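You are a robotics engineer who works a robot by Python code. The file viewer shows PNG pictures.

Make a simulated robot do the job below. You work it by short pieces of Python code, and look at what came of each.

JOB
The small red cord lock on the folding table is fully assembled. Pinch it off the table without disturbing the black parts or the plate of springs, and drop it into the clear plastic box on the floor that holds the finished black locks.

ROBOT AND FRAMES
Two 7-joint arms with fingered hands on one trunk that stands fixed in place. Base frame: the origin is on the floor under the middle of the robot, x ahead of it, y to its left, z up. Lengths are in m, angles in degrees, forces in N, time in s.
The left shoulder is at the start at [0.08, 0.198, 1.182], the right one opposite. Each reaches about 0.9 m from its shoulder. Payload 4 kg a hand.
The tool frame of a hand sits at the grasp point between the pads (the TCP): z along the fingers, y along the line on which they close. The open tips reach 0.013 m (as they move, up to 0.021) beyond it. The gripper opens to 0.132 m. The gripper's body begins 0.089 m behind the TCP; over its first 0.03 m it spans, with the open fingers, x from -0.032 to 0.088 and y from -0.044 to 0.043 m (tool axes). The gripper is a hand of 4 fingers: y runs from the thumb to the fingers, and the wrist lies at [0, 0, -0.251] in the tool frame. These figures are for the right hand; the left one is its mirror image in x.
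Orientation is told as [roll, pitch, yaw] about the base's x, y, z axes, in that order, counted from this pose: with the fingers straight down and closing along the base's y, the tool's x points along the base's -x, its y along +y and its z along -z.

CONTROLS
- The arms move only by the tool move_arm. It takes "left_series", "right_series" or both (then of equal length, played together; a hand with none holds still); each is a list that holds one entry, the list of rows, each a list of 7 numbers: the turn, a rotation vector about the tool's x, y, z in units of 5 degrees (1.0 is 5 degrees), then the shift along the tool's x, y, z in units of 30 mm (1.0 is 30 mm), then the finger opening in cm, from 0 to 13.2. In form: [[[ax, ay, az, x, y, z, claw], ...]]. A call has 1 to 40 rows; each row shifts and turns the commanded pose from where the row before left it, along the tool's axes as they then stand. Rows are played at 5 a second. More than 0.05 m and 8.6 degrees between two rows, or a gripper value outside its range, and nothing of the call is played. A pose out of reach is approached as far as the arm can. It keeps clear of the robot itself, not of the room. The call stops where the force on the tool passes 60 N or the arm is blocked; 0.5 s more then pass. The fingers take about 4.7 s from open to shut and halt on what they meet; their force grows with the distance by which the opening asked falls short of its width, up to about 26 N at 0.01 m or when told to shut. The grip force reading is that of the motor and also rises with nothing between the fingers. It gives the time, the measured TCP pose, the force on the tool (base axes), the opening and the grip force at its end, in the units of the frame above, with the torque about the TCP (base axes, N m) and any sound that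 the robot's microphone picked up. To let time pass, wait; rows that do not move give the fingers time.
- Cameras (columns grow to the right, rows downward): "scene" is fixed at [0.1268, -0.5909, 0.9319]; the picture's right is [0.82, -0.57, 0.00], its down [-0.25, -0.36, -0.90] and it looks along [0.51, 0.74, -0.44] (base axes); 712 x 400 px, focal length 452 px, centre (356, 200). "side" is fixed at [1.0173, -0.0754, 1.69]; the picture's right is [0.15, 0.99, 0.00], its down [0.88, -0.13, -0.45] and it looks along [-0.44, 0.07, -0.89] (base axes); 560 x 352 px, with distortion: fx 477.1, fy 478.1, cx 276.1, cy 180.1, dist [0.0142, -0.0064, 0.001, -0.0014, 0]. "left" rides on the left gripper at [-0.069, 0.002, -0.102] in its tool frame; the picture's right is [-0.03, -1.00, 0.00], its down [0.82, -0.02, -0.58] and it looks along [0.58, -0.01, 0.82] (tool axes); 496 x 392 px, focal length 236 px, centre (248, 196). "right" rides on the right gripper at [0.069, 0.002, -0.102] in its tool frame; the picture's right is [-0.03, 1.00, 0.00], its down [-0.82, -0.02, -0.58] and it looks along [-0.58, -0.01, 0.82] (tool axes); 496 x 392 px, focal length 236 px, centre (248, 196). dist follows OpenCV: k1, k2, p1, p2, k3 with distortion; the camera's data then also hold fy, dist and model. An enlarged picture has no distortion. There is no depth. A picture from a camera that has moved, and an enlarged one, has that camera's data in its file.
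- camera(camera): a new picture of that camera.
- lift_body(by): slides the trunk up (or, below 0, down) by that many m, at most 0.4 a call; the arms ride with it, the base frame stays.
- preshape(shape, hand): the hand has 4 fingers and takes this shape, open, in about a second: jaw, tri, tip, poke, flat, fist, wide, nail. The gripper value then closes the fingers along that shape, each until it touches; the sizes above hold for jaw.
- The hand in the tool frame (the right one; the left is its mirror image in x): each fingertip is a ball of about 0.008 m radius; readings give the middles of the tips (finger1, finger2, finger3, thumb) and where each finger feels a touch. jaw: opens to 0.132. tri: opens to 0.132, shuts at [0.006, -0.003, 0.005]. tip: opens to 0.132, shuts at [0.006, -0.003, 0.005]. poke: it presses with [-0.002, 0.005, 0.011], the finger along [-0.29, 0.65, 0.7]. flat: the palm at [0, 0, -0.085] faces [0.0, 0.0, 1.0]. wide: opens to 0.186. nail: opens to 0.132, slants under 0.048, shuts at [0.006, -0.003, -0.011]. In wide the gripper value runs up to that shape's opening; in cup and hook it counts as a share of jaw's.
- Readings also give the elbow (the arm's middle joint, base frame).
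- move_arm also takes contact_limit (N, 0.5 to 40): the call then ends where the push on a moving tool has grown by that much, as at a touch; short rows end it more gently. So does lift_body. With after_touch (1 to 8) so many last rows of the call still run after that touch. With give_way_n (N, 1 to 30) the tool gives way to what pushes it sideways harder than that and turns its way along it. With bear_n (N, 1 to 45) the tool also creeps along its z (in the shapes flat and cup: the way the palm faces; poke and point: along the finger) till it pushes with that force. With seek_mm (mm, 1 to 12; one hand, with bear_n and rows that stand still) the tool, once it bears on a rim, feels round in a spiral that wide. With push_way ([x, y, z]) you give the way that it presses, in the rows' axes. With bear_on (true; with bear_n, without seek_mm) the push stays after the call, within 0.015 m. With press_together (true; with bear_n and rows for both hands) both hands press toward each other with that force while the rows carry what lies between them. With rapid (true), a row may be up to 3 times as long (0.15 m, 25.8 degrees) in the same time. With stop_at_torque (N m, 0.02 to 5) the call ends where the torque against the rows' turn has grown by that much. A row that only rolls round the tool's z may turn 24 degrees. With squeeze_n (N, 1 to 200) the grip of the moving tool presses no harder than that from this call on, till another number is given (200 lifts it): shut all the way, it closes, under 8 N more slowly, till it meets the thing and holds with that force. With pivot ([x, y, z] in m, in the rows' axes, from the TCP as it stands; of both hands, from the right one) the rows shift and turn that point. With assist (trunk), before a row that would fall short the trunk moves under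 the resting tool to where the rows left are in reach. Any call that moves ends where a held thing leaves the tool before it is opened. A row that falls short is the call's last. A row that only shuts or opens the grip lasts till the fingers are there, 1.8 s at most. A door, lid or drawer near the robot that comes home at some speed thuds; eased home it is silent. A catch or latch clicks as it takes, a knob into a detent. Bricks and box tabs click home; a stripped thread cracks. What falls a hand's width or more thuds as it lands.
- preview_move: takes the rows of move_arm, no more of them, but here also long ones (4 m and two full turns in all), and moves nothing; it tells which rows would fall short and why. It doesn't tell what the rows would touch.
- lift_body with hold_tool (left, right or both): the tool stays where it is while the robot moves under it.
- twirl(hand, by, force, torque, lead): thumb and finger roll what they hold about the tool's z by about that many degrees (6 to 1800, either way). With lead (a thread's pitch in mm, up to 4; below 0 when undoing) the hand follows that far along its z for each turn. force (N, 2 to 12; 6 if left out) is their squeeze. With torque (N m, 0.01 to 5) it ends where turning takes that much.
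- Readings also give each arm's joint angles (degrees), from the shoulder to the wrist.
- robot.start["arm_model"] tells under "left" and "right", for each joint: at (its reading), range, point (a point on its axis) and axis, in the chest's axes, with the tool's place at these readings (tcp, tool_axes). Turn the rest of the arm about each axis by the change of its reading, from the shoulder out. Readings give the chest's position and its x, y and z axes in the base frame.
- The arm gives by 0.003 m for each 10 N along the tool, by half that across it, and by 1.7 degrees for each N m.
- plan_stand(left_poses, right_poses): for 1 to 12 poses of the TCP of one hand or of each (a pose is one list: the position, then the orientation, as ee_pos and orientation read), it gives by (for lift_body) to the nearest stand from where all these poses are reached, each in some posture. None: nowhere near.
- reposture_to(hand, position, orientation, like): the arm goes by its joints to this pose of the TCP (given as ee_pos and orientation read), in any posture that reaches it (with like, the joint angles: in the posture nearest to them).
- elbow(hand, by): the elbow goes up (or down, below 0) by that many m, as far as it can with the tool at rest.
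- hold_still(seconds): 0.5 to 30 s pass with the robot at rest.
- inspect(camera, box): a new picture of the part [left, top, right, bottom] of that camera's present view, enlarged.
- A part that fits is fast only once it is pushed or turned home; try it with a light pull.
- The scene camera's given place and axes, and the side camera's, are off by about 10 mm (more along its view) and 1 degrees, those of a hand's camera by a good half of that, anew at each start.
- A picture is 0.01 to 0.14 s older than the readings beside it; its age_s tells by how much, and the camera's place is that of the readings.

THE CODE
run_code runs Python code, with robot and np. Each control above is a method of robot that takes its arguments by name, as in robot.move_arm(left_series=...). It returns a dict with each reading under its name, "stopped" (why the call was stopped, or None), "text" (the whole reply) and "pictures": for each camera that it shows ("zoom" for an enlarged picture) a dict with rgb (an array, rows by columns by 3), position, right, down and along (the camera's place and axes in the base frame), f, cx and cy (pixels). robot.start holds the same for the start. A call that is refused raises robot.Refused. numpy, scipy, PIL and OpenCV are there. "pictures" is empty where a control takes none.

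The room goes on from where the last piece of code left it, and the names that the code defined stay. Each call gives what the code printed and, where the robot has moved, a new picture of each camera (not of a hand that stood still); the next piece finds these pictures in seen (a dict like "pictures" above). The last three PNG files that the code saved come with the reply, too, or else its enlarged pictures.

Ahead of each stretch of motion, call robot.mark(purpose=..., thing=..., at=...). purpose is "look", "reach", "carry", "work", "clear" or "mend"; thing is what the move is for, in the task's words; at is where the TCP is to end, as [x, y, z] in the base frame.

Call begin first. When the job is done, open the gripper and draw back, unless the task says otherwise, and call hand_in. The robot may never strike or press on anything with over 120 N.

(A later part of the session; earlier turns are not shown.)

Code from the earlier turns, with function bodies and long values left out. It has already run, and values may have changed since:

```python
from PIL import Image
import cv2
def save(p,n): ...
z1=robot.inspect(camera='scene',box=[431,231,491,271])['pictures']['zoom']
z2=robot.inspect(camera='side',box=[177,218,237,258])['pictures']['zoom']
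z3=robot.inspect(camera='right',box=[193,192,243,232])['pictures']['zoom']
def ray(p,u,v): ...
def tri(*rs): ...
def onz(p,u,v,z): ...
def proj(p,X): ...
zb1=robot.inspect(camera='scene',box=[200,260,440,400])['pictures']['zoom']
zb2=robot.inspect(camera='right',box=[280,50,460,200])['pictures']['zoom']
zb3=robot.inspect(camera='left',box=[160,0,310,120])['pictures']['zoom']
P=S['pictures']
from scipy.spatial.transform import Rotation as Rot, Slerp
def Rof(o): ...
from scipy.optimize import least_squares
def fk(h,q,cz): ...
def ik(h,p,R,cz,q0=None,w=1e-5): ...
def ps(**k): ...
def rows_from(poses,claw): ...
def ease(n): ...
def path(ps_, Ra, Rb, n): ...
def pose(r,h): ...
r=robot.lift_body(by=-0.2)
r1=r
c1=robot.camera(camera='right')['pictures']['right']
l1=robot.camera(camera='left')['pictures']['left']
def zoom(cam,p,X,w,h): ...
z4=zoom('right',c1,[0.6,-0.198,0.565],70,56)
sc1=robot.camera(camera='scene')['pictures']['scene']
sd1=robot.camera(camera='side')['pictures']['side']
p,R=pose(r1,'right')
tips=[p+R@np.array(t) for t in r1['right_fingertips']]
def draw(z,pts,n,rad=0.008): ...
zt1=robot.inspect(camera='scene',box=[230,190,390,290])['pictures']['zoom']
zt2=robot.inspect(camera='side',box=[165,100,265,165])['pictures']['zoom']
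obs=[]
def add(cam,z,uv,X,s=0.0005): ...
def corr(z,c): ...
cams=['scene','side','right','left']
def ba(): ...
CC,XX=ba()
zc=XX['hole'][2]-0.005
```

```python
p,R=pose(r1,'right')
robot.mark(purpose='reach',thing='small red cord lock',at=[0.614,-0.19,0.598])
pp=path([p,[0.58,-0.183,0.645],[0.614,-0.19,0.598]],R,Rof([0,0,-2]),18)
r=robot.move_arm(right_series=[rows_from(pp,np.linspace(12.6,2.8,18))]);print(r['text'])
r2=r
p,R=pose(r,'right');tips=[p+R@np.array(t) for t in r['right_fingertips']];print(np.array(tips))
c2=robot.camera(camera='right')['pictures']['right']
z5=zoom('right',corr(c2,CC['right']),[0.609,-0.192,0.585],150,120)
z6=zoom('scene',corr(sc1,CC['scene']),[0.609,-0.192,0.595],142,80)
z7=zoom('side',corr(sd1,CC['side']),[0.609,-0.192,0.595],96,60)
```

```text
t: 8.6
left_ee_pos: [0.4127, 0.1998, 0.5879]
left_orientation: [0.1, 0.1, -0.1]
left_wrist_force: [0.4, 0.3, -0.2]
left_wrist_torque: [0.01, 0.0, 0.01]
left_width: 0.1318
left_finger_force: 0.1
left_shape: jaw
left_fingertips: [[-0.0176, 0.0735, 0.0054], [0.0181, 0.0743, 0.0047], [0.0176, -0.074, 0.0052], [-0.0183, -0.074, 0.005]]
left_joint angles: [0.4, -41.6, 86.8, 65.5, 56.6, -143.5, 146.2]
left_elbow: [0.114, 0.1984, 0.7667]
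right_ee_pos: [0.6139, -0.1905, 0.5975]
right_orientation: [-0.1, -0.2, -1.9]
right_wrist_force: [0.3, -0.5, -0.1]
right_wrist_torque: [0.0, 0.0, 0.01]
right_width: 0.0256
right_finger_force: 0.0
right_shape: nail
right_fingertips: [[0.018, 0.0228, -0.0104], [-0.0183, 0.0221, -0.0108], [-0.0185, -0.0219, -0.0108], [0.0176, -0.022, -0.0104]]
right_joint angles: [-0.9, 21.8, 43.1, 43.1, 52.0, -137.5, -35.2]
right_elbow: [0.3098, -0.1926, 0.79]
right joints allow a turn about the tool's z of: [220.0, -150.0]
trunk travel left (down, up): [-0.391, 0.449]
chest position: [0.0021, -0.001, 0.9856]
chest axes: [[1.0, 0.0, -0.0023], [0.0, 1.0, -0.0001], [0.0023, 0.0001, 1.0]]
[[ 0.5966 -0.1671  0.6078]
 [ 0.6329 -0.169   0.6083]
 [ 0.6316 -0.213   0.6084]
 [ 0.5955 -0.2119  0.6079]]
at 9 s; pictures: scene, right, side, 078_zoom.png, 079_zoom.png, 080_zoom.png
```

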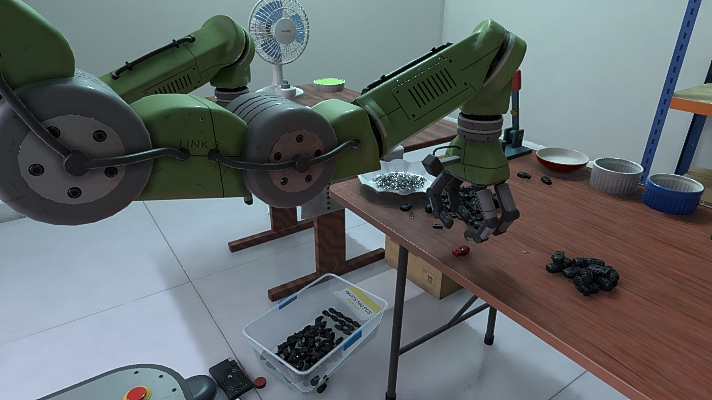

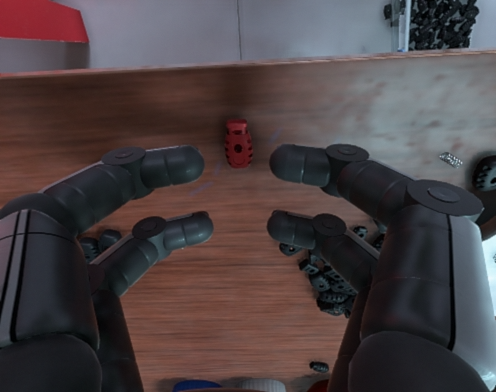

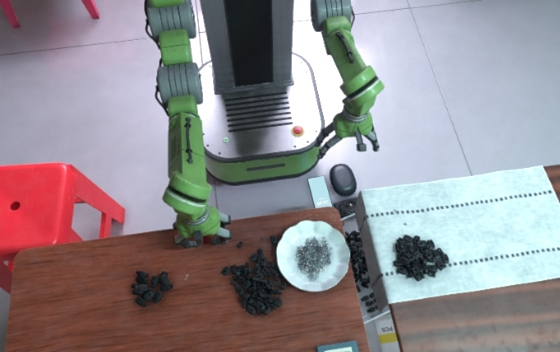

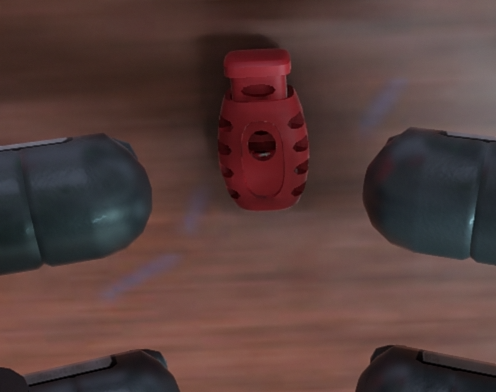

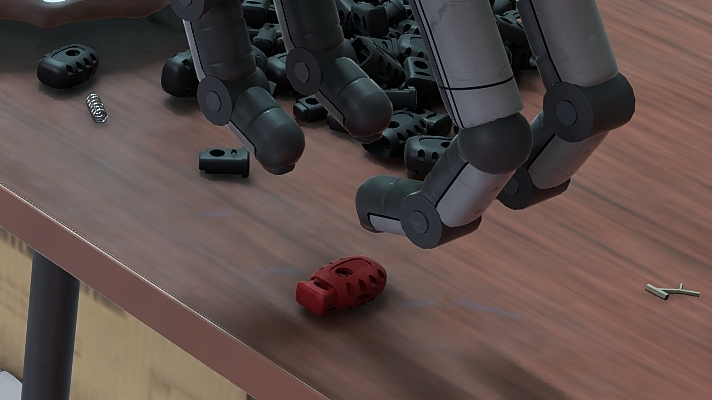

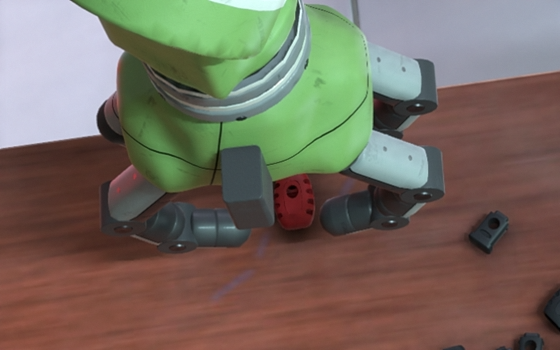

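```python
add('right',z5,(261.5,145.5),'hole',0.0003);add('right',z5,(382,104),'m1',0.001);add('right',z5,(142,277),'m2',0.001)
add('right',z5,(423,190),tips[0],0.0007);add('right',z5,(93,196),tips[3],0.0007)
add('scene',z6,(277,143),tips[0],0.001);add('scene',z6,(365,112),tips[1],0.001);add('scene',z6,(385,204),tips[3],0.001)
CC,XX=ba()
for k,v in {**CC,**XX}.items(): print(k,v)
zc=0.5655
q=[onz(corr(z5,CC['right']),*p_,zc) for p_ in [(257,57),(268,210),(218,140),(310,138),(259,92)]];d=q[1]-q[0]
print(np.array(q),np.degrees(np.arctan2(d[1],d[0])),np.linalg.norm(d),np.linalg.norm(q[3]-q[2]))
for uv in [(281,248),(300,262),(118,236),(375,225)]: print(onz(corr(c2,CC['right']),*uv,0.565))
print(onz(corr(z6,CC['scene']),248,163,0.564))
draw(corr(z5,CC['right']),tips,'a.png');draw(corr(z6,CC['scene']),tips,'b.png')
```

```text
res [0.9 0.6 1.8 1.  1.1 0.7 1.4 0.6 0.6 0.8 0.5 1.1 0.1 0.2 0.6 0.4 0.1 0.3
 0.  0.1 0.1 0.3 0.2 0.  0.  0.3 0.6 0.5 0.7 0.9 0.6 1.  0.4 0.8 0.7 0.4
 0.2 0.2 0.2 0.2 0.5 0.3 0.7 0.7 0.3 0.4 0.2 0.6 1.  0.1 0.2 0.4]
scene [ 0.0074 -0.0127  0.0087  0.001  -0.0006 -0.0004]
side [-0.0023  0.003   0.0117 -0.01   -0.001   0.0014]
right [ 0.0017  0.0025  0.0025 -0.0041  0.0152 -0.0041]
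left [-0.0001  0.004   0.0014 -0.01   -0.0011 -0.0031]
A [0.4167 0.3414 0.1098]
B [0.4739 0.1245 0.11  ]
C [0.7996 0.218  0.106 ]
cap [0.415  0.253  0.0051]
estop [0.1449 0.1299 0.2534]
hole [ 0.6063 -0.1906  0.5703]
m1 [ 0.6039 -0.1682  0.5603]
m2 [ 0.6402 -0.2193  0.5601]
m3 [ 0.6107 -0.1308  0.5602]
t2 [0.5399 0.2098 0.572 ]
[[ 0.5919 -0.1905  0.5655]
 [ 0.6221 -0.1905  0.5655]
 [ 0.607  -0.1988  0.5655]
 [ 0.6074 -0.1817  0.5655]
 [ 0.5982 -0.1905  0.5655]] -0.010485373465113298 0.030193693940961837 0.017034510802911202
[ 0.6991 -0.1614  0.565 ]
[ 0.7179 -0.1441  0.565 ]
[ 0.6784 -0.2907  0.565 ]
[ 0.6769 -0.0899  0.565 ]
[ 0.6386 -0.1168  0.564 ]
at 9 s; pictures: a.png, b.png
```

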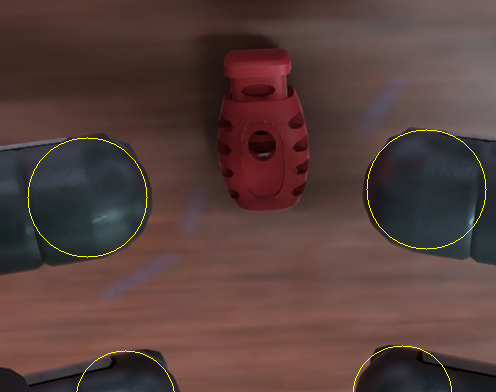

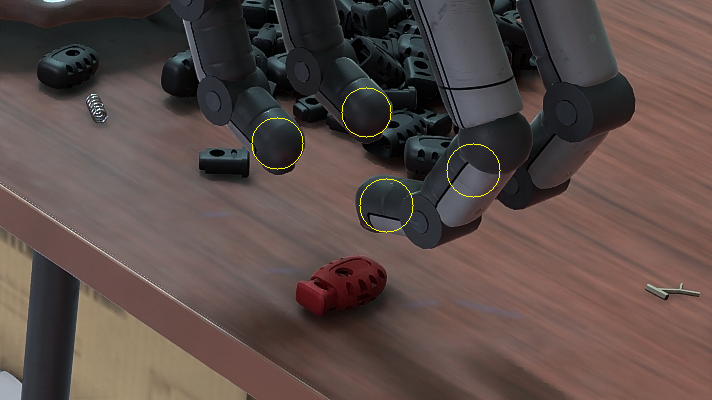

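```python
p,R=pose(r2,'right')
mid=(tips[0]+tips[3])/2
goal=p+np.array([0.609,-0.1904,0.573])-mid
robot.mark(purpose='reach',thing='small red cord lock',at=goal.tolist())
pp=path([p,[goal[0],goal[1],p[2]-0.012],goal],R,R,7)
r=robot.move_arm(right_series=[rows_from(pp,2.8)],contact_limit=3);print(r['text'])
r3=r
p,R=pose(r,'right');tips=[p+R@np.array(t) for t in r['right_fingertips']];print(np.array(tips))
c3=robot.camera(camera='right')['pictures']['right']
z8=zoom('right',corr(c3,CC['right']),[0.609,-0.1904,0.566],150,120)
z9=zoom('scene',corr(sc1,CC['scene']),[0.615,-0.192,0.575],106,60)
```

```text
t: 10.7
left_ee_pos: [0.4127, 0.1998, 0.5879]
left_orientation: [0.1, 0.1, -0.1]
left_wrist_force: [0.4, 0.3, -0.4]
left_wrist_torque: [0.03, 0.03, 0.0]
left_width: 0.1318
left_finger_force: 0.1
left_shape: jaw
left_fingertips: [[-0.0176, 0.0735, 0.0054], [0.0181, 0.0743, 0.0047], [0.0176, -0.074, 0.0052], [-0.0183, -0.074, 0.005]]
left_joint angles: [0.4, -41.6, 86.8, 65.5, 56.6, -143.5, 146.2]
left_elbow: [0.114, 0.1984, 0.7667]
right_ee_pos: [0.6267, -0.1888, 0.5622]
right_orientation: [-0.1, -0.2, -1.9]
right_wrist_force: [-0.5, 0.2, -0.3]
right_wrist_torque: [-0.01, -0.01, -0.04]
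right_width: 0.0261
right_finger_force: 0.1
right_shape: nail
right_fingertips: [[0.018, 0.0228, -0.0104], [-0.0183, 0.0221, -0.0108], [-0.0185, -0.0219, -0.0108], [0.0176, -0.022, -0.0104]]
right_joint angles: [-1.0, 26.2, 34.4, 42.1, 45.8, -128.3, -41.3]
right_elbow: [0.3187, -0.1939, 0.7804]
right joints allow a turn about the tool's z of: [220.0, -130.0]
trunk travel left (down, up): [-0.394, 0.446]
chest position: [0.0022, -0.001, 0.9856]
chest axes: [[1.0, 0.0, -0.0023], [0.0, 1.0, 0.0], [0.0023, 0.0, 1.0]]
[[ 0.6094 -0.1654  0.5725]
 [ 0.6457 -0.1673  0.573 ]
 [ 0.6444 -0.2113  0.5731]
 [ 0.6083 -0.2102  0.5726]]
at 11 s; pictures: scene, right, side, 084_zoom.png, 085_zoom.png
```

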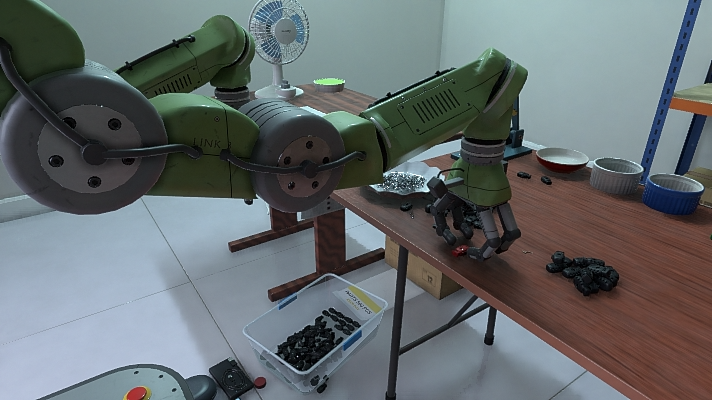

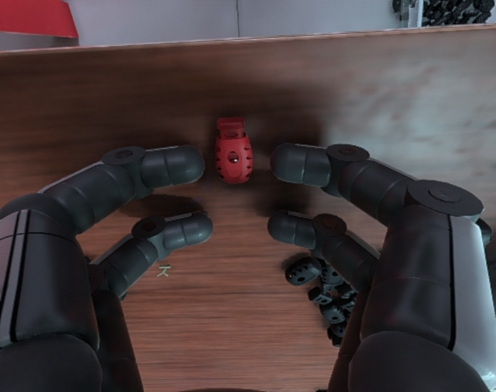

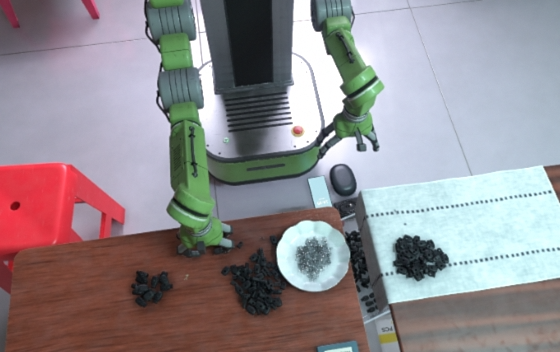

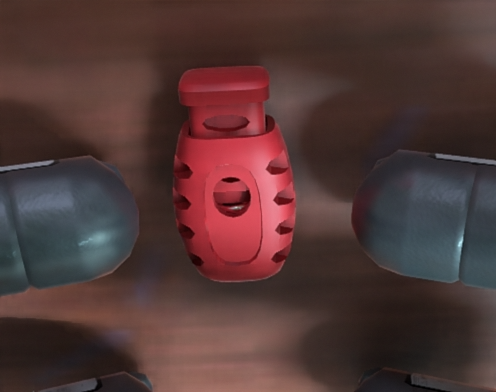

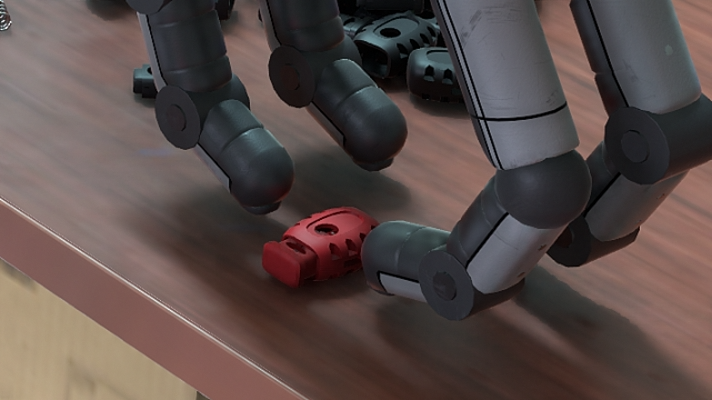

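```python
zz=corr(z8,CC['right'])
L=(onz(zz,173,200,0.5655)+onz(zz,296,197,0.5655))/2
mid=(tips[0]+tips[3])/2;print(L,mid,onz(zz,231,197,0.5703),onz(zz,239,281,0.5655))
robot.mark(purpose='reach',thing='small red cord lock',at=[0.6267,-0.1903,0.559])
r=robot.move_arm(right_series=[[[0,0,0,0,-0.0015/0.03,0.001/0.03,2.8]]+[[0,0,0,0,0,0,2.8]]*3],bear_n=3)
print({k:r[k] for k in ('stopped','right_ee_pos','right_wrist_force','right_width','right_fingertips')})
r=robot.move_arm(right_series=[[[0,0,0,0,0,0,0]]*3],bear_n=3,squeeze_n=5);print(r['text'])
r4=r
c4=robot.camera(camera='right')['pictures']['right']
z10=zoom('right',corr(c4,CC['right']),[0.609,-0.1904,0.566],150,120)
z11=zoom('scene',corr(sc1,CC['scene']),[0.615,-0.192,0.575],106,60)
```

```text
[ 0.6095 -0.1928  0.5655] [ 0.6089 -0.1878  0.5725] [ 0.6068 -0.1929  0.5703] [ 0.6232 -0.1932  0.5655]
{'stopped': None, 'right_ee_pos': [0.6258, -0.1906, 0.5573], 'right_wrist_force': [-0.4, -0.4, 1.1], 'right_width': 0.0261, 'right_fingertips': [[0.018, 0.0228, -0.0104], [-0.0183, 0.0221, -0.0108], [-0.0185, -0.0219, -0.0108], [0.0176, -0.022, -0.0104]]}
t: 14.1
left_ee_pos: [0.4125, 0.1998, 0.588]
left_orientation: [0.1, 0.1, -0.1]
left_wrist_force: [1.1, -0.6, -0.1]
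left_mean force: [0.05, -0.29, 0.31]
left_wrist_torque: [0.0, 0.03, 0.03]
left_width: 0.1318
left_finger_force: 0.1
left_shape: jaw
left_fingertips: [[-0.0176, 0.0735, 0.0054], [0.0181, 0.0743, 0.0047], [0.0176, -0.074, 0.0052], [-0.0183, -0.074, 0.005]]
left_joint angles: [0.4, -41.6, 86.8, 65.5, 56.6, -143.5, 146.2]
left_elbow: [0.1134, 0.1984, 0.7671]
right_ee_pos: [0.6278, -0.1903, 0.5569]
right_orientation: [-0.1, -0.2, -1.9]
right_wrist_force: [-0.5, -0.6, 3.4]
right_mean force: [-0.03, -0.47, 2.8]
right_wrist_torque: [0.01, 0.05, 0.02]
right_width: 0.007
right_finger_force: 4.5
right_shape: nail
right_fingertips: [[0.0182, 0.0134, -0.0106], [-0.0179, 0.0062, -0.0118], [-0.0184, -0.0056, -0.0127], [0.0183, -0.0149, -0.0114]]
right_touch: [[0.0172, 0.0089, -0.0099], -, -, [0.0173, -0.0102, -0.0103]]
right_joint angles: [-0.8, 26.5, 33.4, 41.9, 45.0, -127.0, -42.3]
right_elbow: [0.3191, -0.1938, 0.7837]
right joints allow a turn about the tool's z of: [220.0, -130.0]
trunk travel left (down, up): [-0.394, 0.446]
chest position: [0.0018, -0.0009, 0.9856]
chest axes: [[1.0, -0.0001, -0.0019], [0.0001, 1.0, -0.0001], [0.0019, 0.0001, 1.0]]
at 14 s; pictures: scene, right, side, 090_zoom.png, 091_zoom.png
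```

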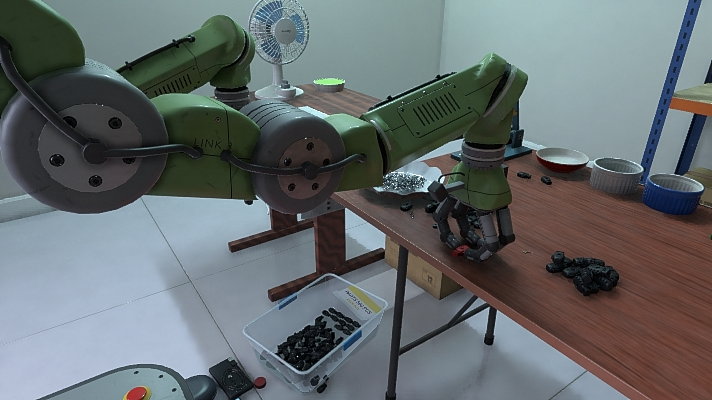

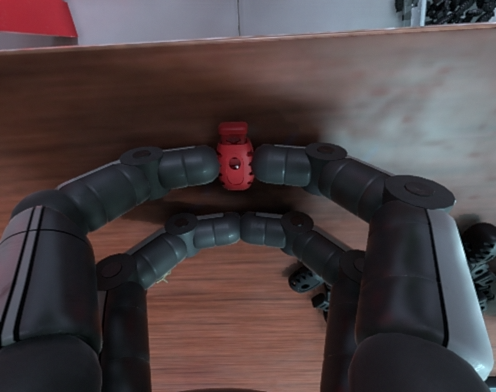

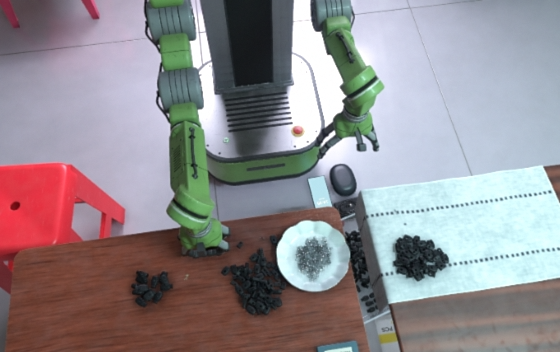

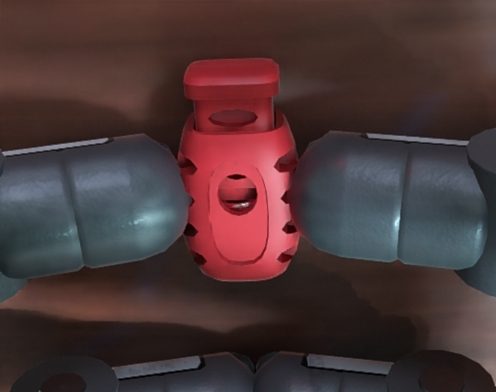

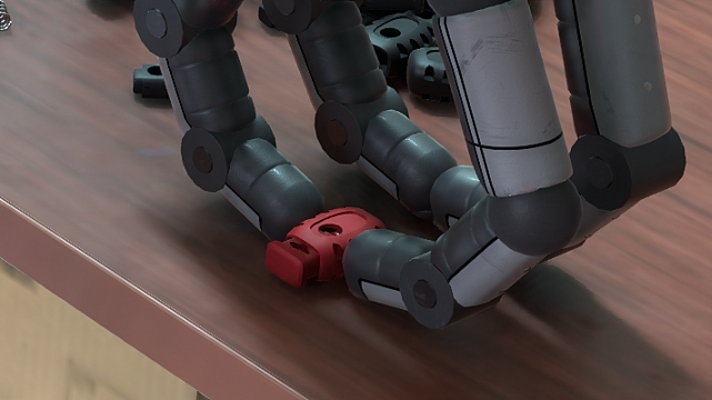

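```python
robot.mark(purpose='carry',thing='small red cord lock',at=[0.6278,-0.1903,0.605])
r=robot.move_arm(right_series=[[[0,0,0,0,0,-0.008/0.03,0]]*6],squeeze_n=5)
def show(r): print('\n'.join(l for l in r['text'].split('\n') if not l.startswith('left_') or l.startswith(('left_ee','left_ori','left_wrist_f'))))
show(r);r5=r
c5=robot.camera(camera='right')['pictures']['right']
z12=robot.inspect(camera='right',box=[161,105,311,225])['pictures']['zoom']
z13=zoom('scene',corr(sc1,CC['scene']),[0.615,-0.192,0.6],142,80)
```

```text
t: 15.5
left_ee_pos: [0.4127, 0.1998, 0.5879]
left_orientation: [0.1, 0.1, -0.1]
left_wrist_force: [-0.5, 0.4, 0.3]
right_ee_pos: [0.6267, -0.1898, 0.5902]
right_orientation: [-0.1, -0.2, -1.9]
right_wrist_force: [0.1, -0.6, 0.2]
right_wrist_torque: [-0.01, 0.0, -0.01]
right_width: 0.0
right_finger_force: 4.8
right_shape: nail
right_fingertips: [[0.0189, 0.0072, -0.0104], [-0.0177, 0.0072, -0.0097], [-0.0173, -0.0064, -0.0104], [0.018, -0.0069, -0.0106]]
right_joint angles: [-0.8, 25.9, 38.9, 40.8, 49.1, -133.3, -38.2]
right_elbow: [0.3217, -0.1945, 0.7961]
right joints allow a turn about the tool's z of: [220.0, -140.0]
trunk travel left (down, up): [-0.394, 0.446]
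chest position: [0.0022, -0.001, 0.9856]
chest axes: [[1.0, 0.0, -0.0023], [0.0, 1.0, 0.0], [0.0023, 0.0, 1.0]]
stopped in row 5 (right hand): the held thing left the tool; the commanded pose is now the measured one
at 15 s; pictures: scene, right, side, 095_zoom.png, 096_zoom.png
```

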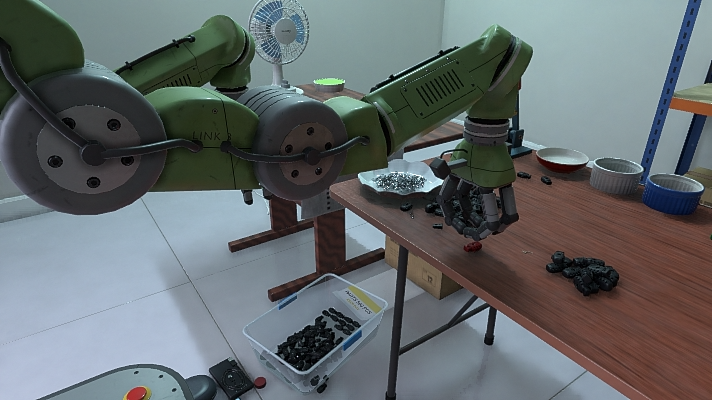

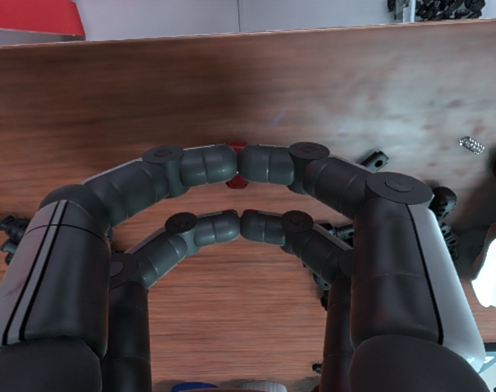

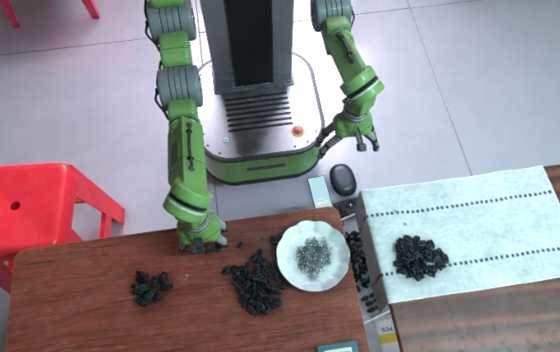

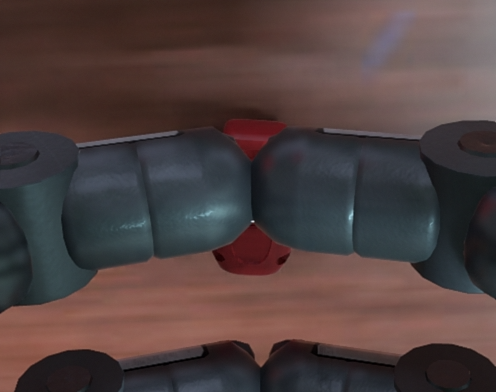

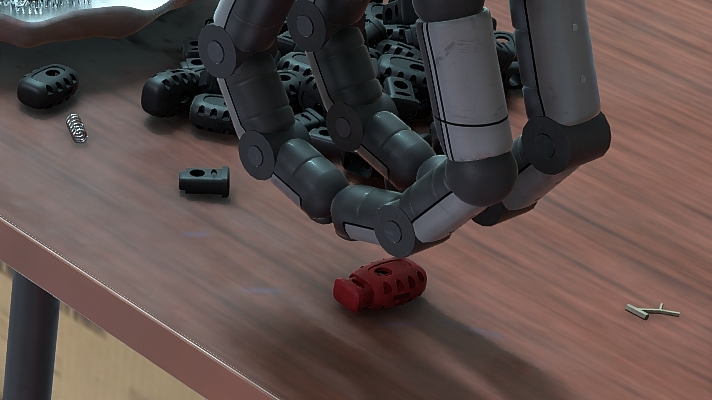

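```python
z14=robot.inspect(camera='scene',box=[443,218,513,258])['pictures']['zoom']
print(onz(corr(z13,CC['scene']),381,272,0.5703), onz(corr(z6,CC['scene']),345,272,0.5703))
for z in (c2,z5,c3,z8,c4,z10,c5,z12): print(np.array(z['position']),z['f'],z['cx'],z['cy'])
im=np.vstack([cv2.resize(c['rgb'][110:270,90:390],None,fx=3,fy=3,interpolation=cv2.INTER_CUBIC) for c in (c3,c4,c5)])
g=lambda a:(255*(a/255.)**0.6).astype(np.uint8)
Image.fromarray(g(im)).save('a.png')
Image.fromarray(g(np.vstack([cv2.resize(z['rgb'][80:350,130:560],None,fx=2.3,fy=2.3,interpolation=cv2.INTER_CUBIC) for z in (z9,z11)]))).save('b.png')
Image.fromarray(g(z14['rgb'])).save('c.png')
```

```text
[ 0.6296 -0.1923  0.5703] [ 0.6067 -0.1906  0.5703]
[ 0.5447 -0.1847  0.6997] 236.5 248.0 196.0
[ 0.5447 -0.1847  0.6997] 772.5 293.7 300.5
[ 0.5571 -0.1865  0.6644] 236.5 248.0 196.0
[ 0.5571 -0.1865  0.6644] 772.5 280.7 323.4
[ 0.5564 -0.1862  0.6583] 236.5 248.0 196.0
[ 0.5564 -0.1862  0.6583] 772.5 280.7 300.5
[ 0.5572 -0.1871  0.6915] 236.5 248.0 196.0
[ 0.5572 -0.1871  0.6915] 772.5 287.2 297.3
at 15 s; pictures: a.png, b.png, c.png
```

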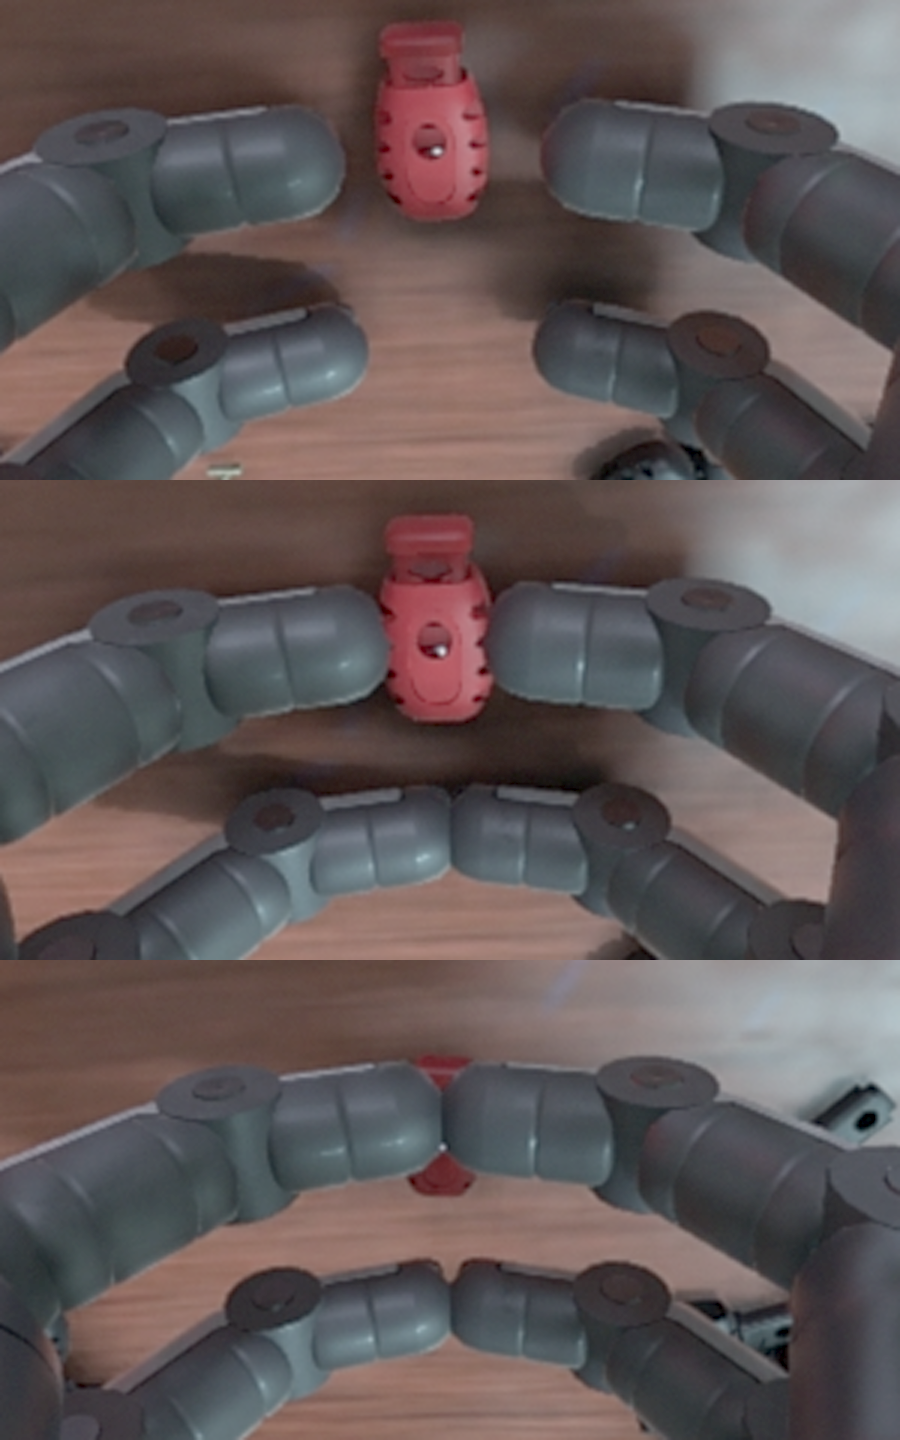

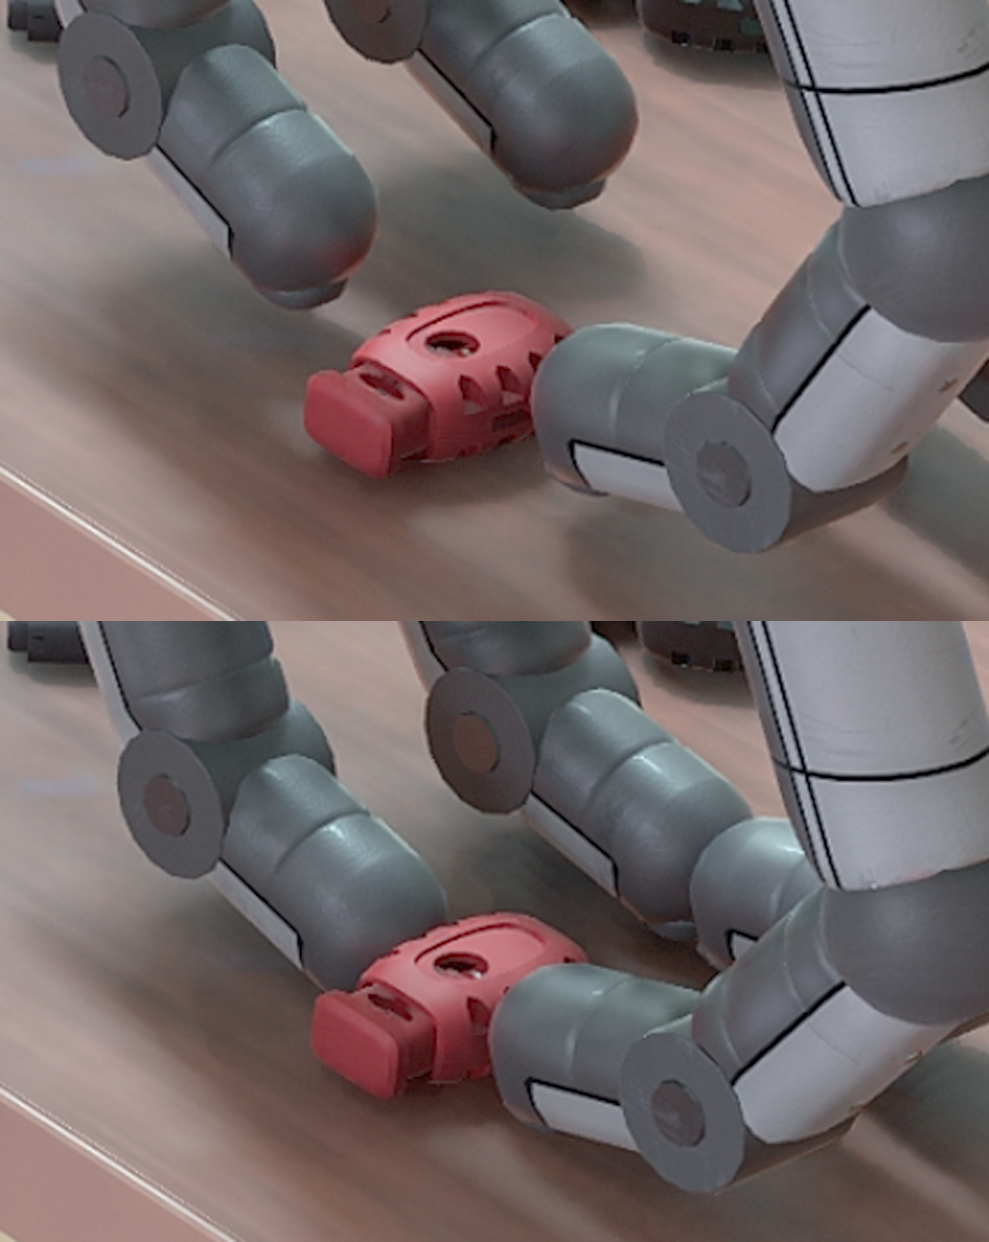

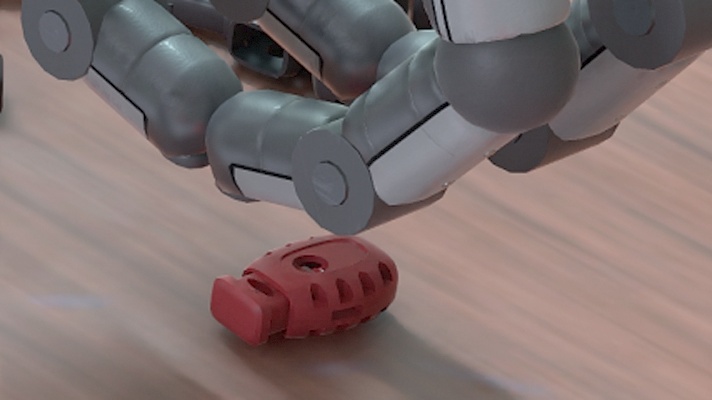

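```python
sc=lambda z:corr(z,CC['scene']);hc=lambda z:corr(z,CC['right'])
print('plunger face',tri(ray(sc(z1),292,228),ray(hc(z4),243,157),ray(hc(z5),257,57)))
print('nail edge f1',tri(ray(sc(z6),283,172),ray(hc(z5),395,160)))
# hand camera in the tool frame
def tool_cam(z):
    d=dict(z);p_,R_=pose(r2,'right')
    d.update(position=np.array([0.069,0.002,-0.102]),right=R_.T@c2['right'],down=R_.T@c2['down'],along=R_.T@c2['along']);return hc(d)
for n,z,uvs,zt in (('tips hover',z8,[(411,213),(80,219)],-0.0105),('tips grasp',z10,[(349,195),(130,199)],-0.011)):
    print(n,[onz(tool_cam(z),*uv,zt) for uv in uvs])
def outline(z,zt):
    a=z['rgb'].astype(int);m=((a[...,0]>1.75*a[...,1])&(a[...,0]>70)&(a[...,2]>0.95*a[...,1])).astype(np.uint8)
    m=cv2.morphologyEx(m,cv2.MORPH_OPEN,np.ones((3,3)));cs,_=cv2.findContours(m,cv2.RETR_EXTERNAL,cv2.CHAIN_APPROX_NONE)
    c=max(cs,key=cv2.contourArea);h=cv2.convexHull(c)[:,0]
    return np.array([onz(tool_cam(z),u,v,zt) for u,v in h])
zt=0.5622-0.5657
o=outline(z8,zt);h=onz(tool_cam(z8),231,197,0.5622-0.5705);print('hole',h)
print(np.round((o-h)[:,:2]*1000,1).tolist())
print('hole at grasp',onz(tool_cam(z10),237,194,0.5566-0.5705),'ends',onz(tool_cam(z10),231,72,0.5566-0.5657),onz(tool_cam(z10),244,281,0.5566-0.5657))
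p4,R4=pose(r4,'right');t4=[p4+R4@np.array(t) for t in r4['right_fingertips']]
draw(sc(z11),t4,'a.png');print(np.array(t4))
```

```text
plunger face (array([ 0.5919, -0.1905,  0.5653]), [np.float64(0.0005043569338820865), np.float64(0.0005607330122789146), np.float64(7.482933353304672e-05)])
nail edge f1 (array([ 0.5967, -0.1704,  0.599 ]), [np.float64(0.00024502200134247226), np.float64(0.00024502200134236216)])
tips hover [array([ 0.0181,  0.0211, -0.0105]), array([ 0.018 , -0.0224, -0.0105])]
tips grasp [array([ 0.0178,  0.0129, -0.011 ]), array([ 0.0177, -0.0158, -0.011 ])]
hole [ 0.0197 -0.0026 -0.0083]
[[15.8, 4.2], [15.6, 4.7], [15.2, 5.1], [14.9, 5.2], [14.4, 5.3], [4.6, 7.5], [1.4, 8.2], [-1.9, 8.6], [-6.6, 8.6], [-8.7, 8.3], [-10.5, 8.0], [-11.0, 7.9], [-12.8, 7.1], [-13.3, 6.8], [-14.9, 5.8], [-15.1, 5.6], [-15.7, 3.7], [-15.9, 2.8], [-16.0, 0.7], [-16.0, -2.9], [-15.8, -4.0], [-15.4, -4.8], [-14.3, -5.6], [-10.6, -7.1], [-6.8, -8.2], [-6.3, -8.3], [-1.3, -8.4], [-0.9, -8.4], [13.7, -6.3], [14.1, -6.1], [14.8, -5.7], [15.3, -5.1], [15.4, -4.9], [15.6, -4.2], [15.7, -2.5], [15.8, -0.6], [15.8, 2.1]]
hole at grasp [ 0.0197 -0.0016 -0.0139] ends [ 0.0337 -0.0019 -0.0091] [ 0.0032 -0.0015 -0.0091]
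[[ 0.61   -0.1763  0.5674]
 [ 0.6459 -0.1847  0.5688]
 [ 0.646  -0.1965  0.5697]
 [ 0.609  -0.2046  0.5683]]
at 15 s; pictures: a.png
```

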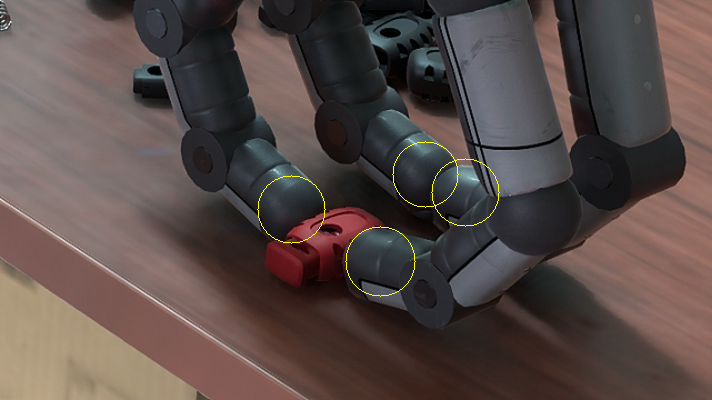

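```python
for uv in [(286,275),(295,262),(310,257),(322,258)]: print('black',onz(hc(c3),*uv,0.566))
p,R=pose(r5,'right')
goal=np.array([0.6506,-0.1918,0.5625])
robot.mark(purpose='mend',thing='small red cord lock',at=goal.tolist())
pp=path([p,[goal[0],goal[1],p[2]],[goal[0],goal[1],p[2]-0.005],goal],R,R,10)
r=robot.move_arm(right_series=[rows_from(pp,[0.8,1.6,2.2]+[2.8]*7)],contact_limit=3);show(r);r6=r
def look():
    a=robot.inspect(camera='right',box=[186,115,286,195])['pictures']['zoom']
    b=robot.inspect(camera='scene',box=[440,220,511,260])['pictures']['zoom']
    return a,b
z15,z16=look()
```

```text
black [ 0.6976 -0.1647  0.566 ]
black [ 0.6844 -0.1596  0.566 ]
black [ 0.68   -0.1505  0.566 ]
black [ 0.6814 -0.1428  0.566 ]
t: 18.0
left_ee_pos: [0.4127, 0.1998, 0.5879]
left_orientation: [0.1, 0.1, -0.1]
left_wrist_force: [-0.1, -0.6, 0.3]
right_ee_pos: [0.6513, -0.1905, 0.5617]
right_orientation: [-0.1, -0.2, -1.9]
right_wrist_force: [-0.2, 0.3, -0.1]
right_wrist_torque: [0.01, 0.04, 0.03]
right_width: 0.0259
right_finger_force: 0.1
right_shape: nail
right_fingertips: [[0.0182, 0.0216, -0.011], [-0.0184, 0.0225, -0.0114], [-0.0174, -0.0222, -0.0109], [0.0182, -0.0219, -0.0112]]
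right_joint angles: [-0.6, 34.7, 27.8, 36.7, 42.4, -122.8, -45.1]
right_elbow: [0.3397, -0.1911, 0.7998]
right joints allow a turn about the tool's z of: [220.0, -130.0]
trunk travel left (down, up): [-0.394, 0.446]
chest position: [0.0023, -0.0009, 0.9856]
chest axes: [[1.0, 0.0, -0.0024], [0.0, 1.0, -0.0001], [0.0024, 0.0001, 1.0]]
at 18 s; pictures: scene, right, side, 100_zoom.png, 101_zoom.png
```

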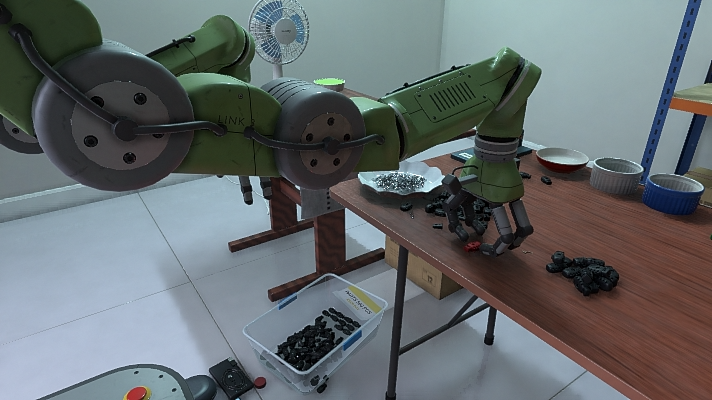

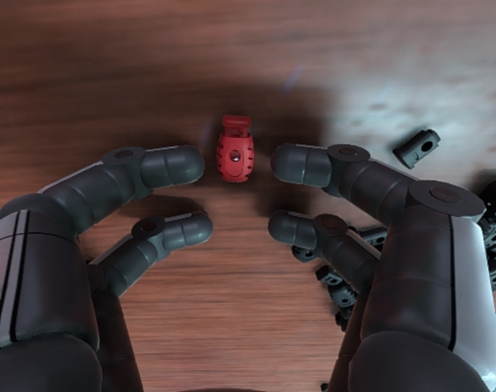

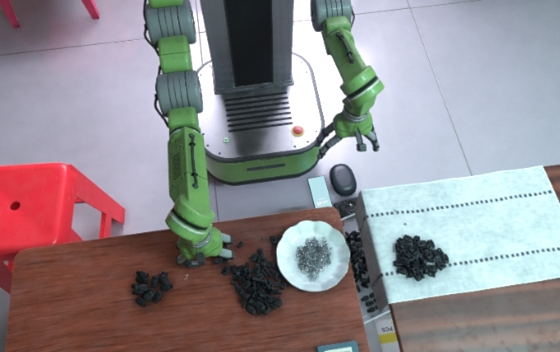

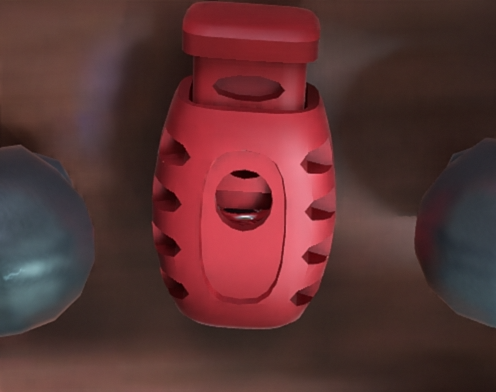

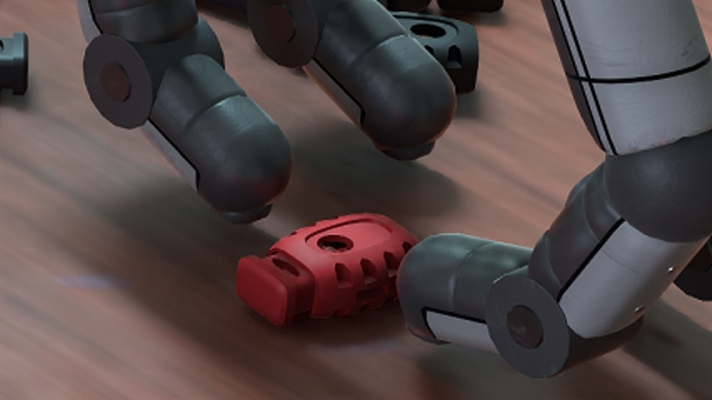

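```python
print(z15['position'])
print('hole',onz(tool_cam(z15),243.5,200,0.562-0.5705),'sides',onz(tool_cam(z15),152,215,0.562-0.5655),onz(tool_cam(z15),336,215,0.562-0.5655))
a=robot.inspect(camera='right',box=[260,195,360,275])['pictures']['zoom']
b=robot.inspect(camera='scene',box=[455,205,526,245])['pictures']['zoom']
c=robot.inspect(camera='side',box=[185,240,265,290])['pictures']['zoom']
for z,n in ((a,'a'),(b,'b'),(c,'c')): Image.fromarray(g(z['rgb'])).save(n+'.png')
```

```text
[ 0.582  -0.1888  0.6637]
hole [ 0.0205 -0.0015 -0.0085] sides [ 0.0167 -0.0104 -0.0035] [ 0.0164  0.0067 -0.0035]
at 18 s; pictures: a.png, b.png, c.png
```

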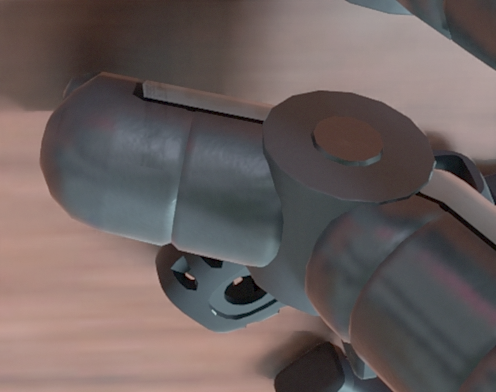

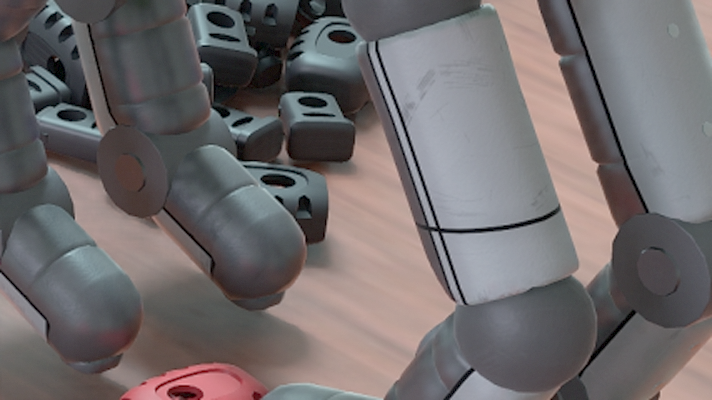

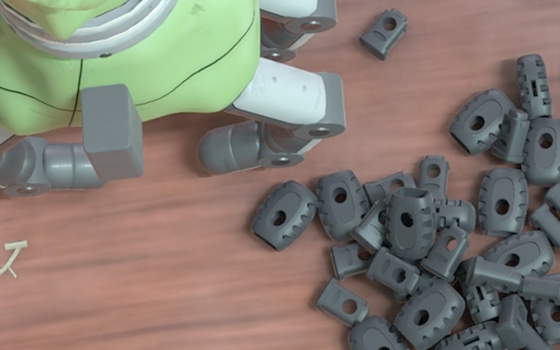

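```python
robot.mark(purpose='mend',thing='small red cord lock',at=[0.6526,-0.1915,0.557])
r=robot.move_arm(right_series=[[[0,0,0,-0.0014/0.03,-0.001/0.03,0.0015/0.03,2.8]]+[[0,0,0,0,0,0,2.8]]*2],bear_n=3)
print({k:r[k] for k in ('t','stopped','right_ee_pos','right_wrist_force','right_width','right_fingertips')})
z17,_=look()
r=robot.move_arm(right_series=[[[0,0,0,0,0,0,0]]*3],bear_n=3,squeeze_n=2);show(r);r7=r
z18,z19=look()
```

```text
{'t': 18.9, 'stopped': None, 'right_ee_pos': [0.6532, -0.1931, 0.558], 'right_wrist_force': [0.2, 0.5, 0.9], 'right_width': 0.026, 'right_fingertips': [[0.0182, 0.0216, -0.011], [-0.0184, 0.0225, -0.0114], [-0.0174, -0.0222, -0.0109], [0.0182, -0.0219, -0.0112]]}
t: 20.8
left_ee_pos: [0.4126, 0.1998, 0.5879]
left_orientation: [0.1, 0.1, -0.1]
left_wrist_force: [0.0, 0.4, 0.4]
right_ee_pos: [0.6536, -0.1934, 0.5577]
right_orientation: [-0.1, -0.2, -1.9]
right_wrist_force: [0.9, -0.9, 3.5]
right_mean force: [0.13, -0.53, 3.09]
right_wrist_torque: [-0.02, 0.05, -0.02]
right_width: 0.0075
right_finger_force: 1.9
right_shape: nail
right_fingertips: [[0.0179, 0.0158, -0.0116], [-0.0176, 0.0073, -0.0111], [-0.0183, -0.0072, -0.0106], [0.0181, -0.0156, -0.0107]]
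right_touch: [[0.0191, 0.0097, -0.0085], -, -, [0.0197, -0.0101, -0.0072]]
right_joint angles: [-0.5, 35.6, 26.4, 36.3, 41.5, -121.2, -46.1]
right_elbow: [0.3442, -0.1957, 0.8034]
right joints allow a turn about the tool's z of: [220.0, -130.0]
trunk travel left (down, up): [-0.394, 0.446]
chest position: [0.0019, -0.0009, 0.9856]
chest axes: [[1.0, 0.0, -0.002], [0.0, 1.0, -0.0001], [0.002, 0.0001, 1.0]]
at 21 s; pictures: scene, right, side, 108_zoom.png, 110_zoom.png, 111_zoom.png
```

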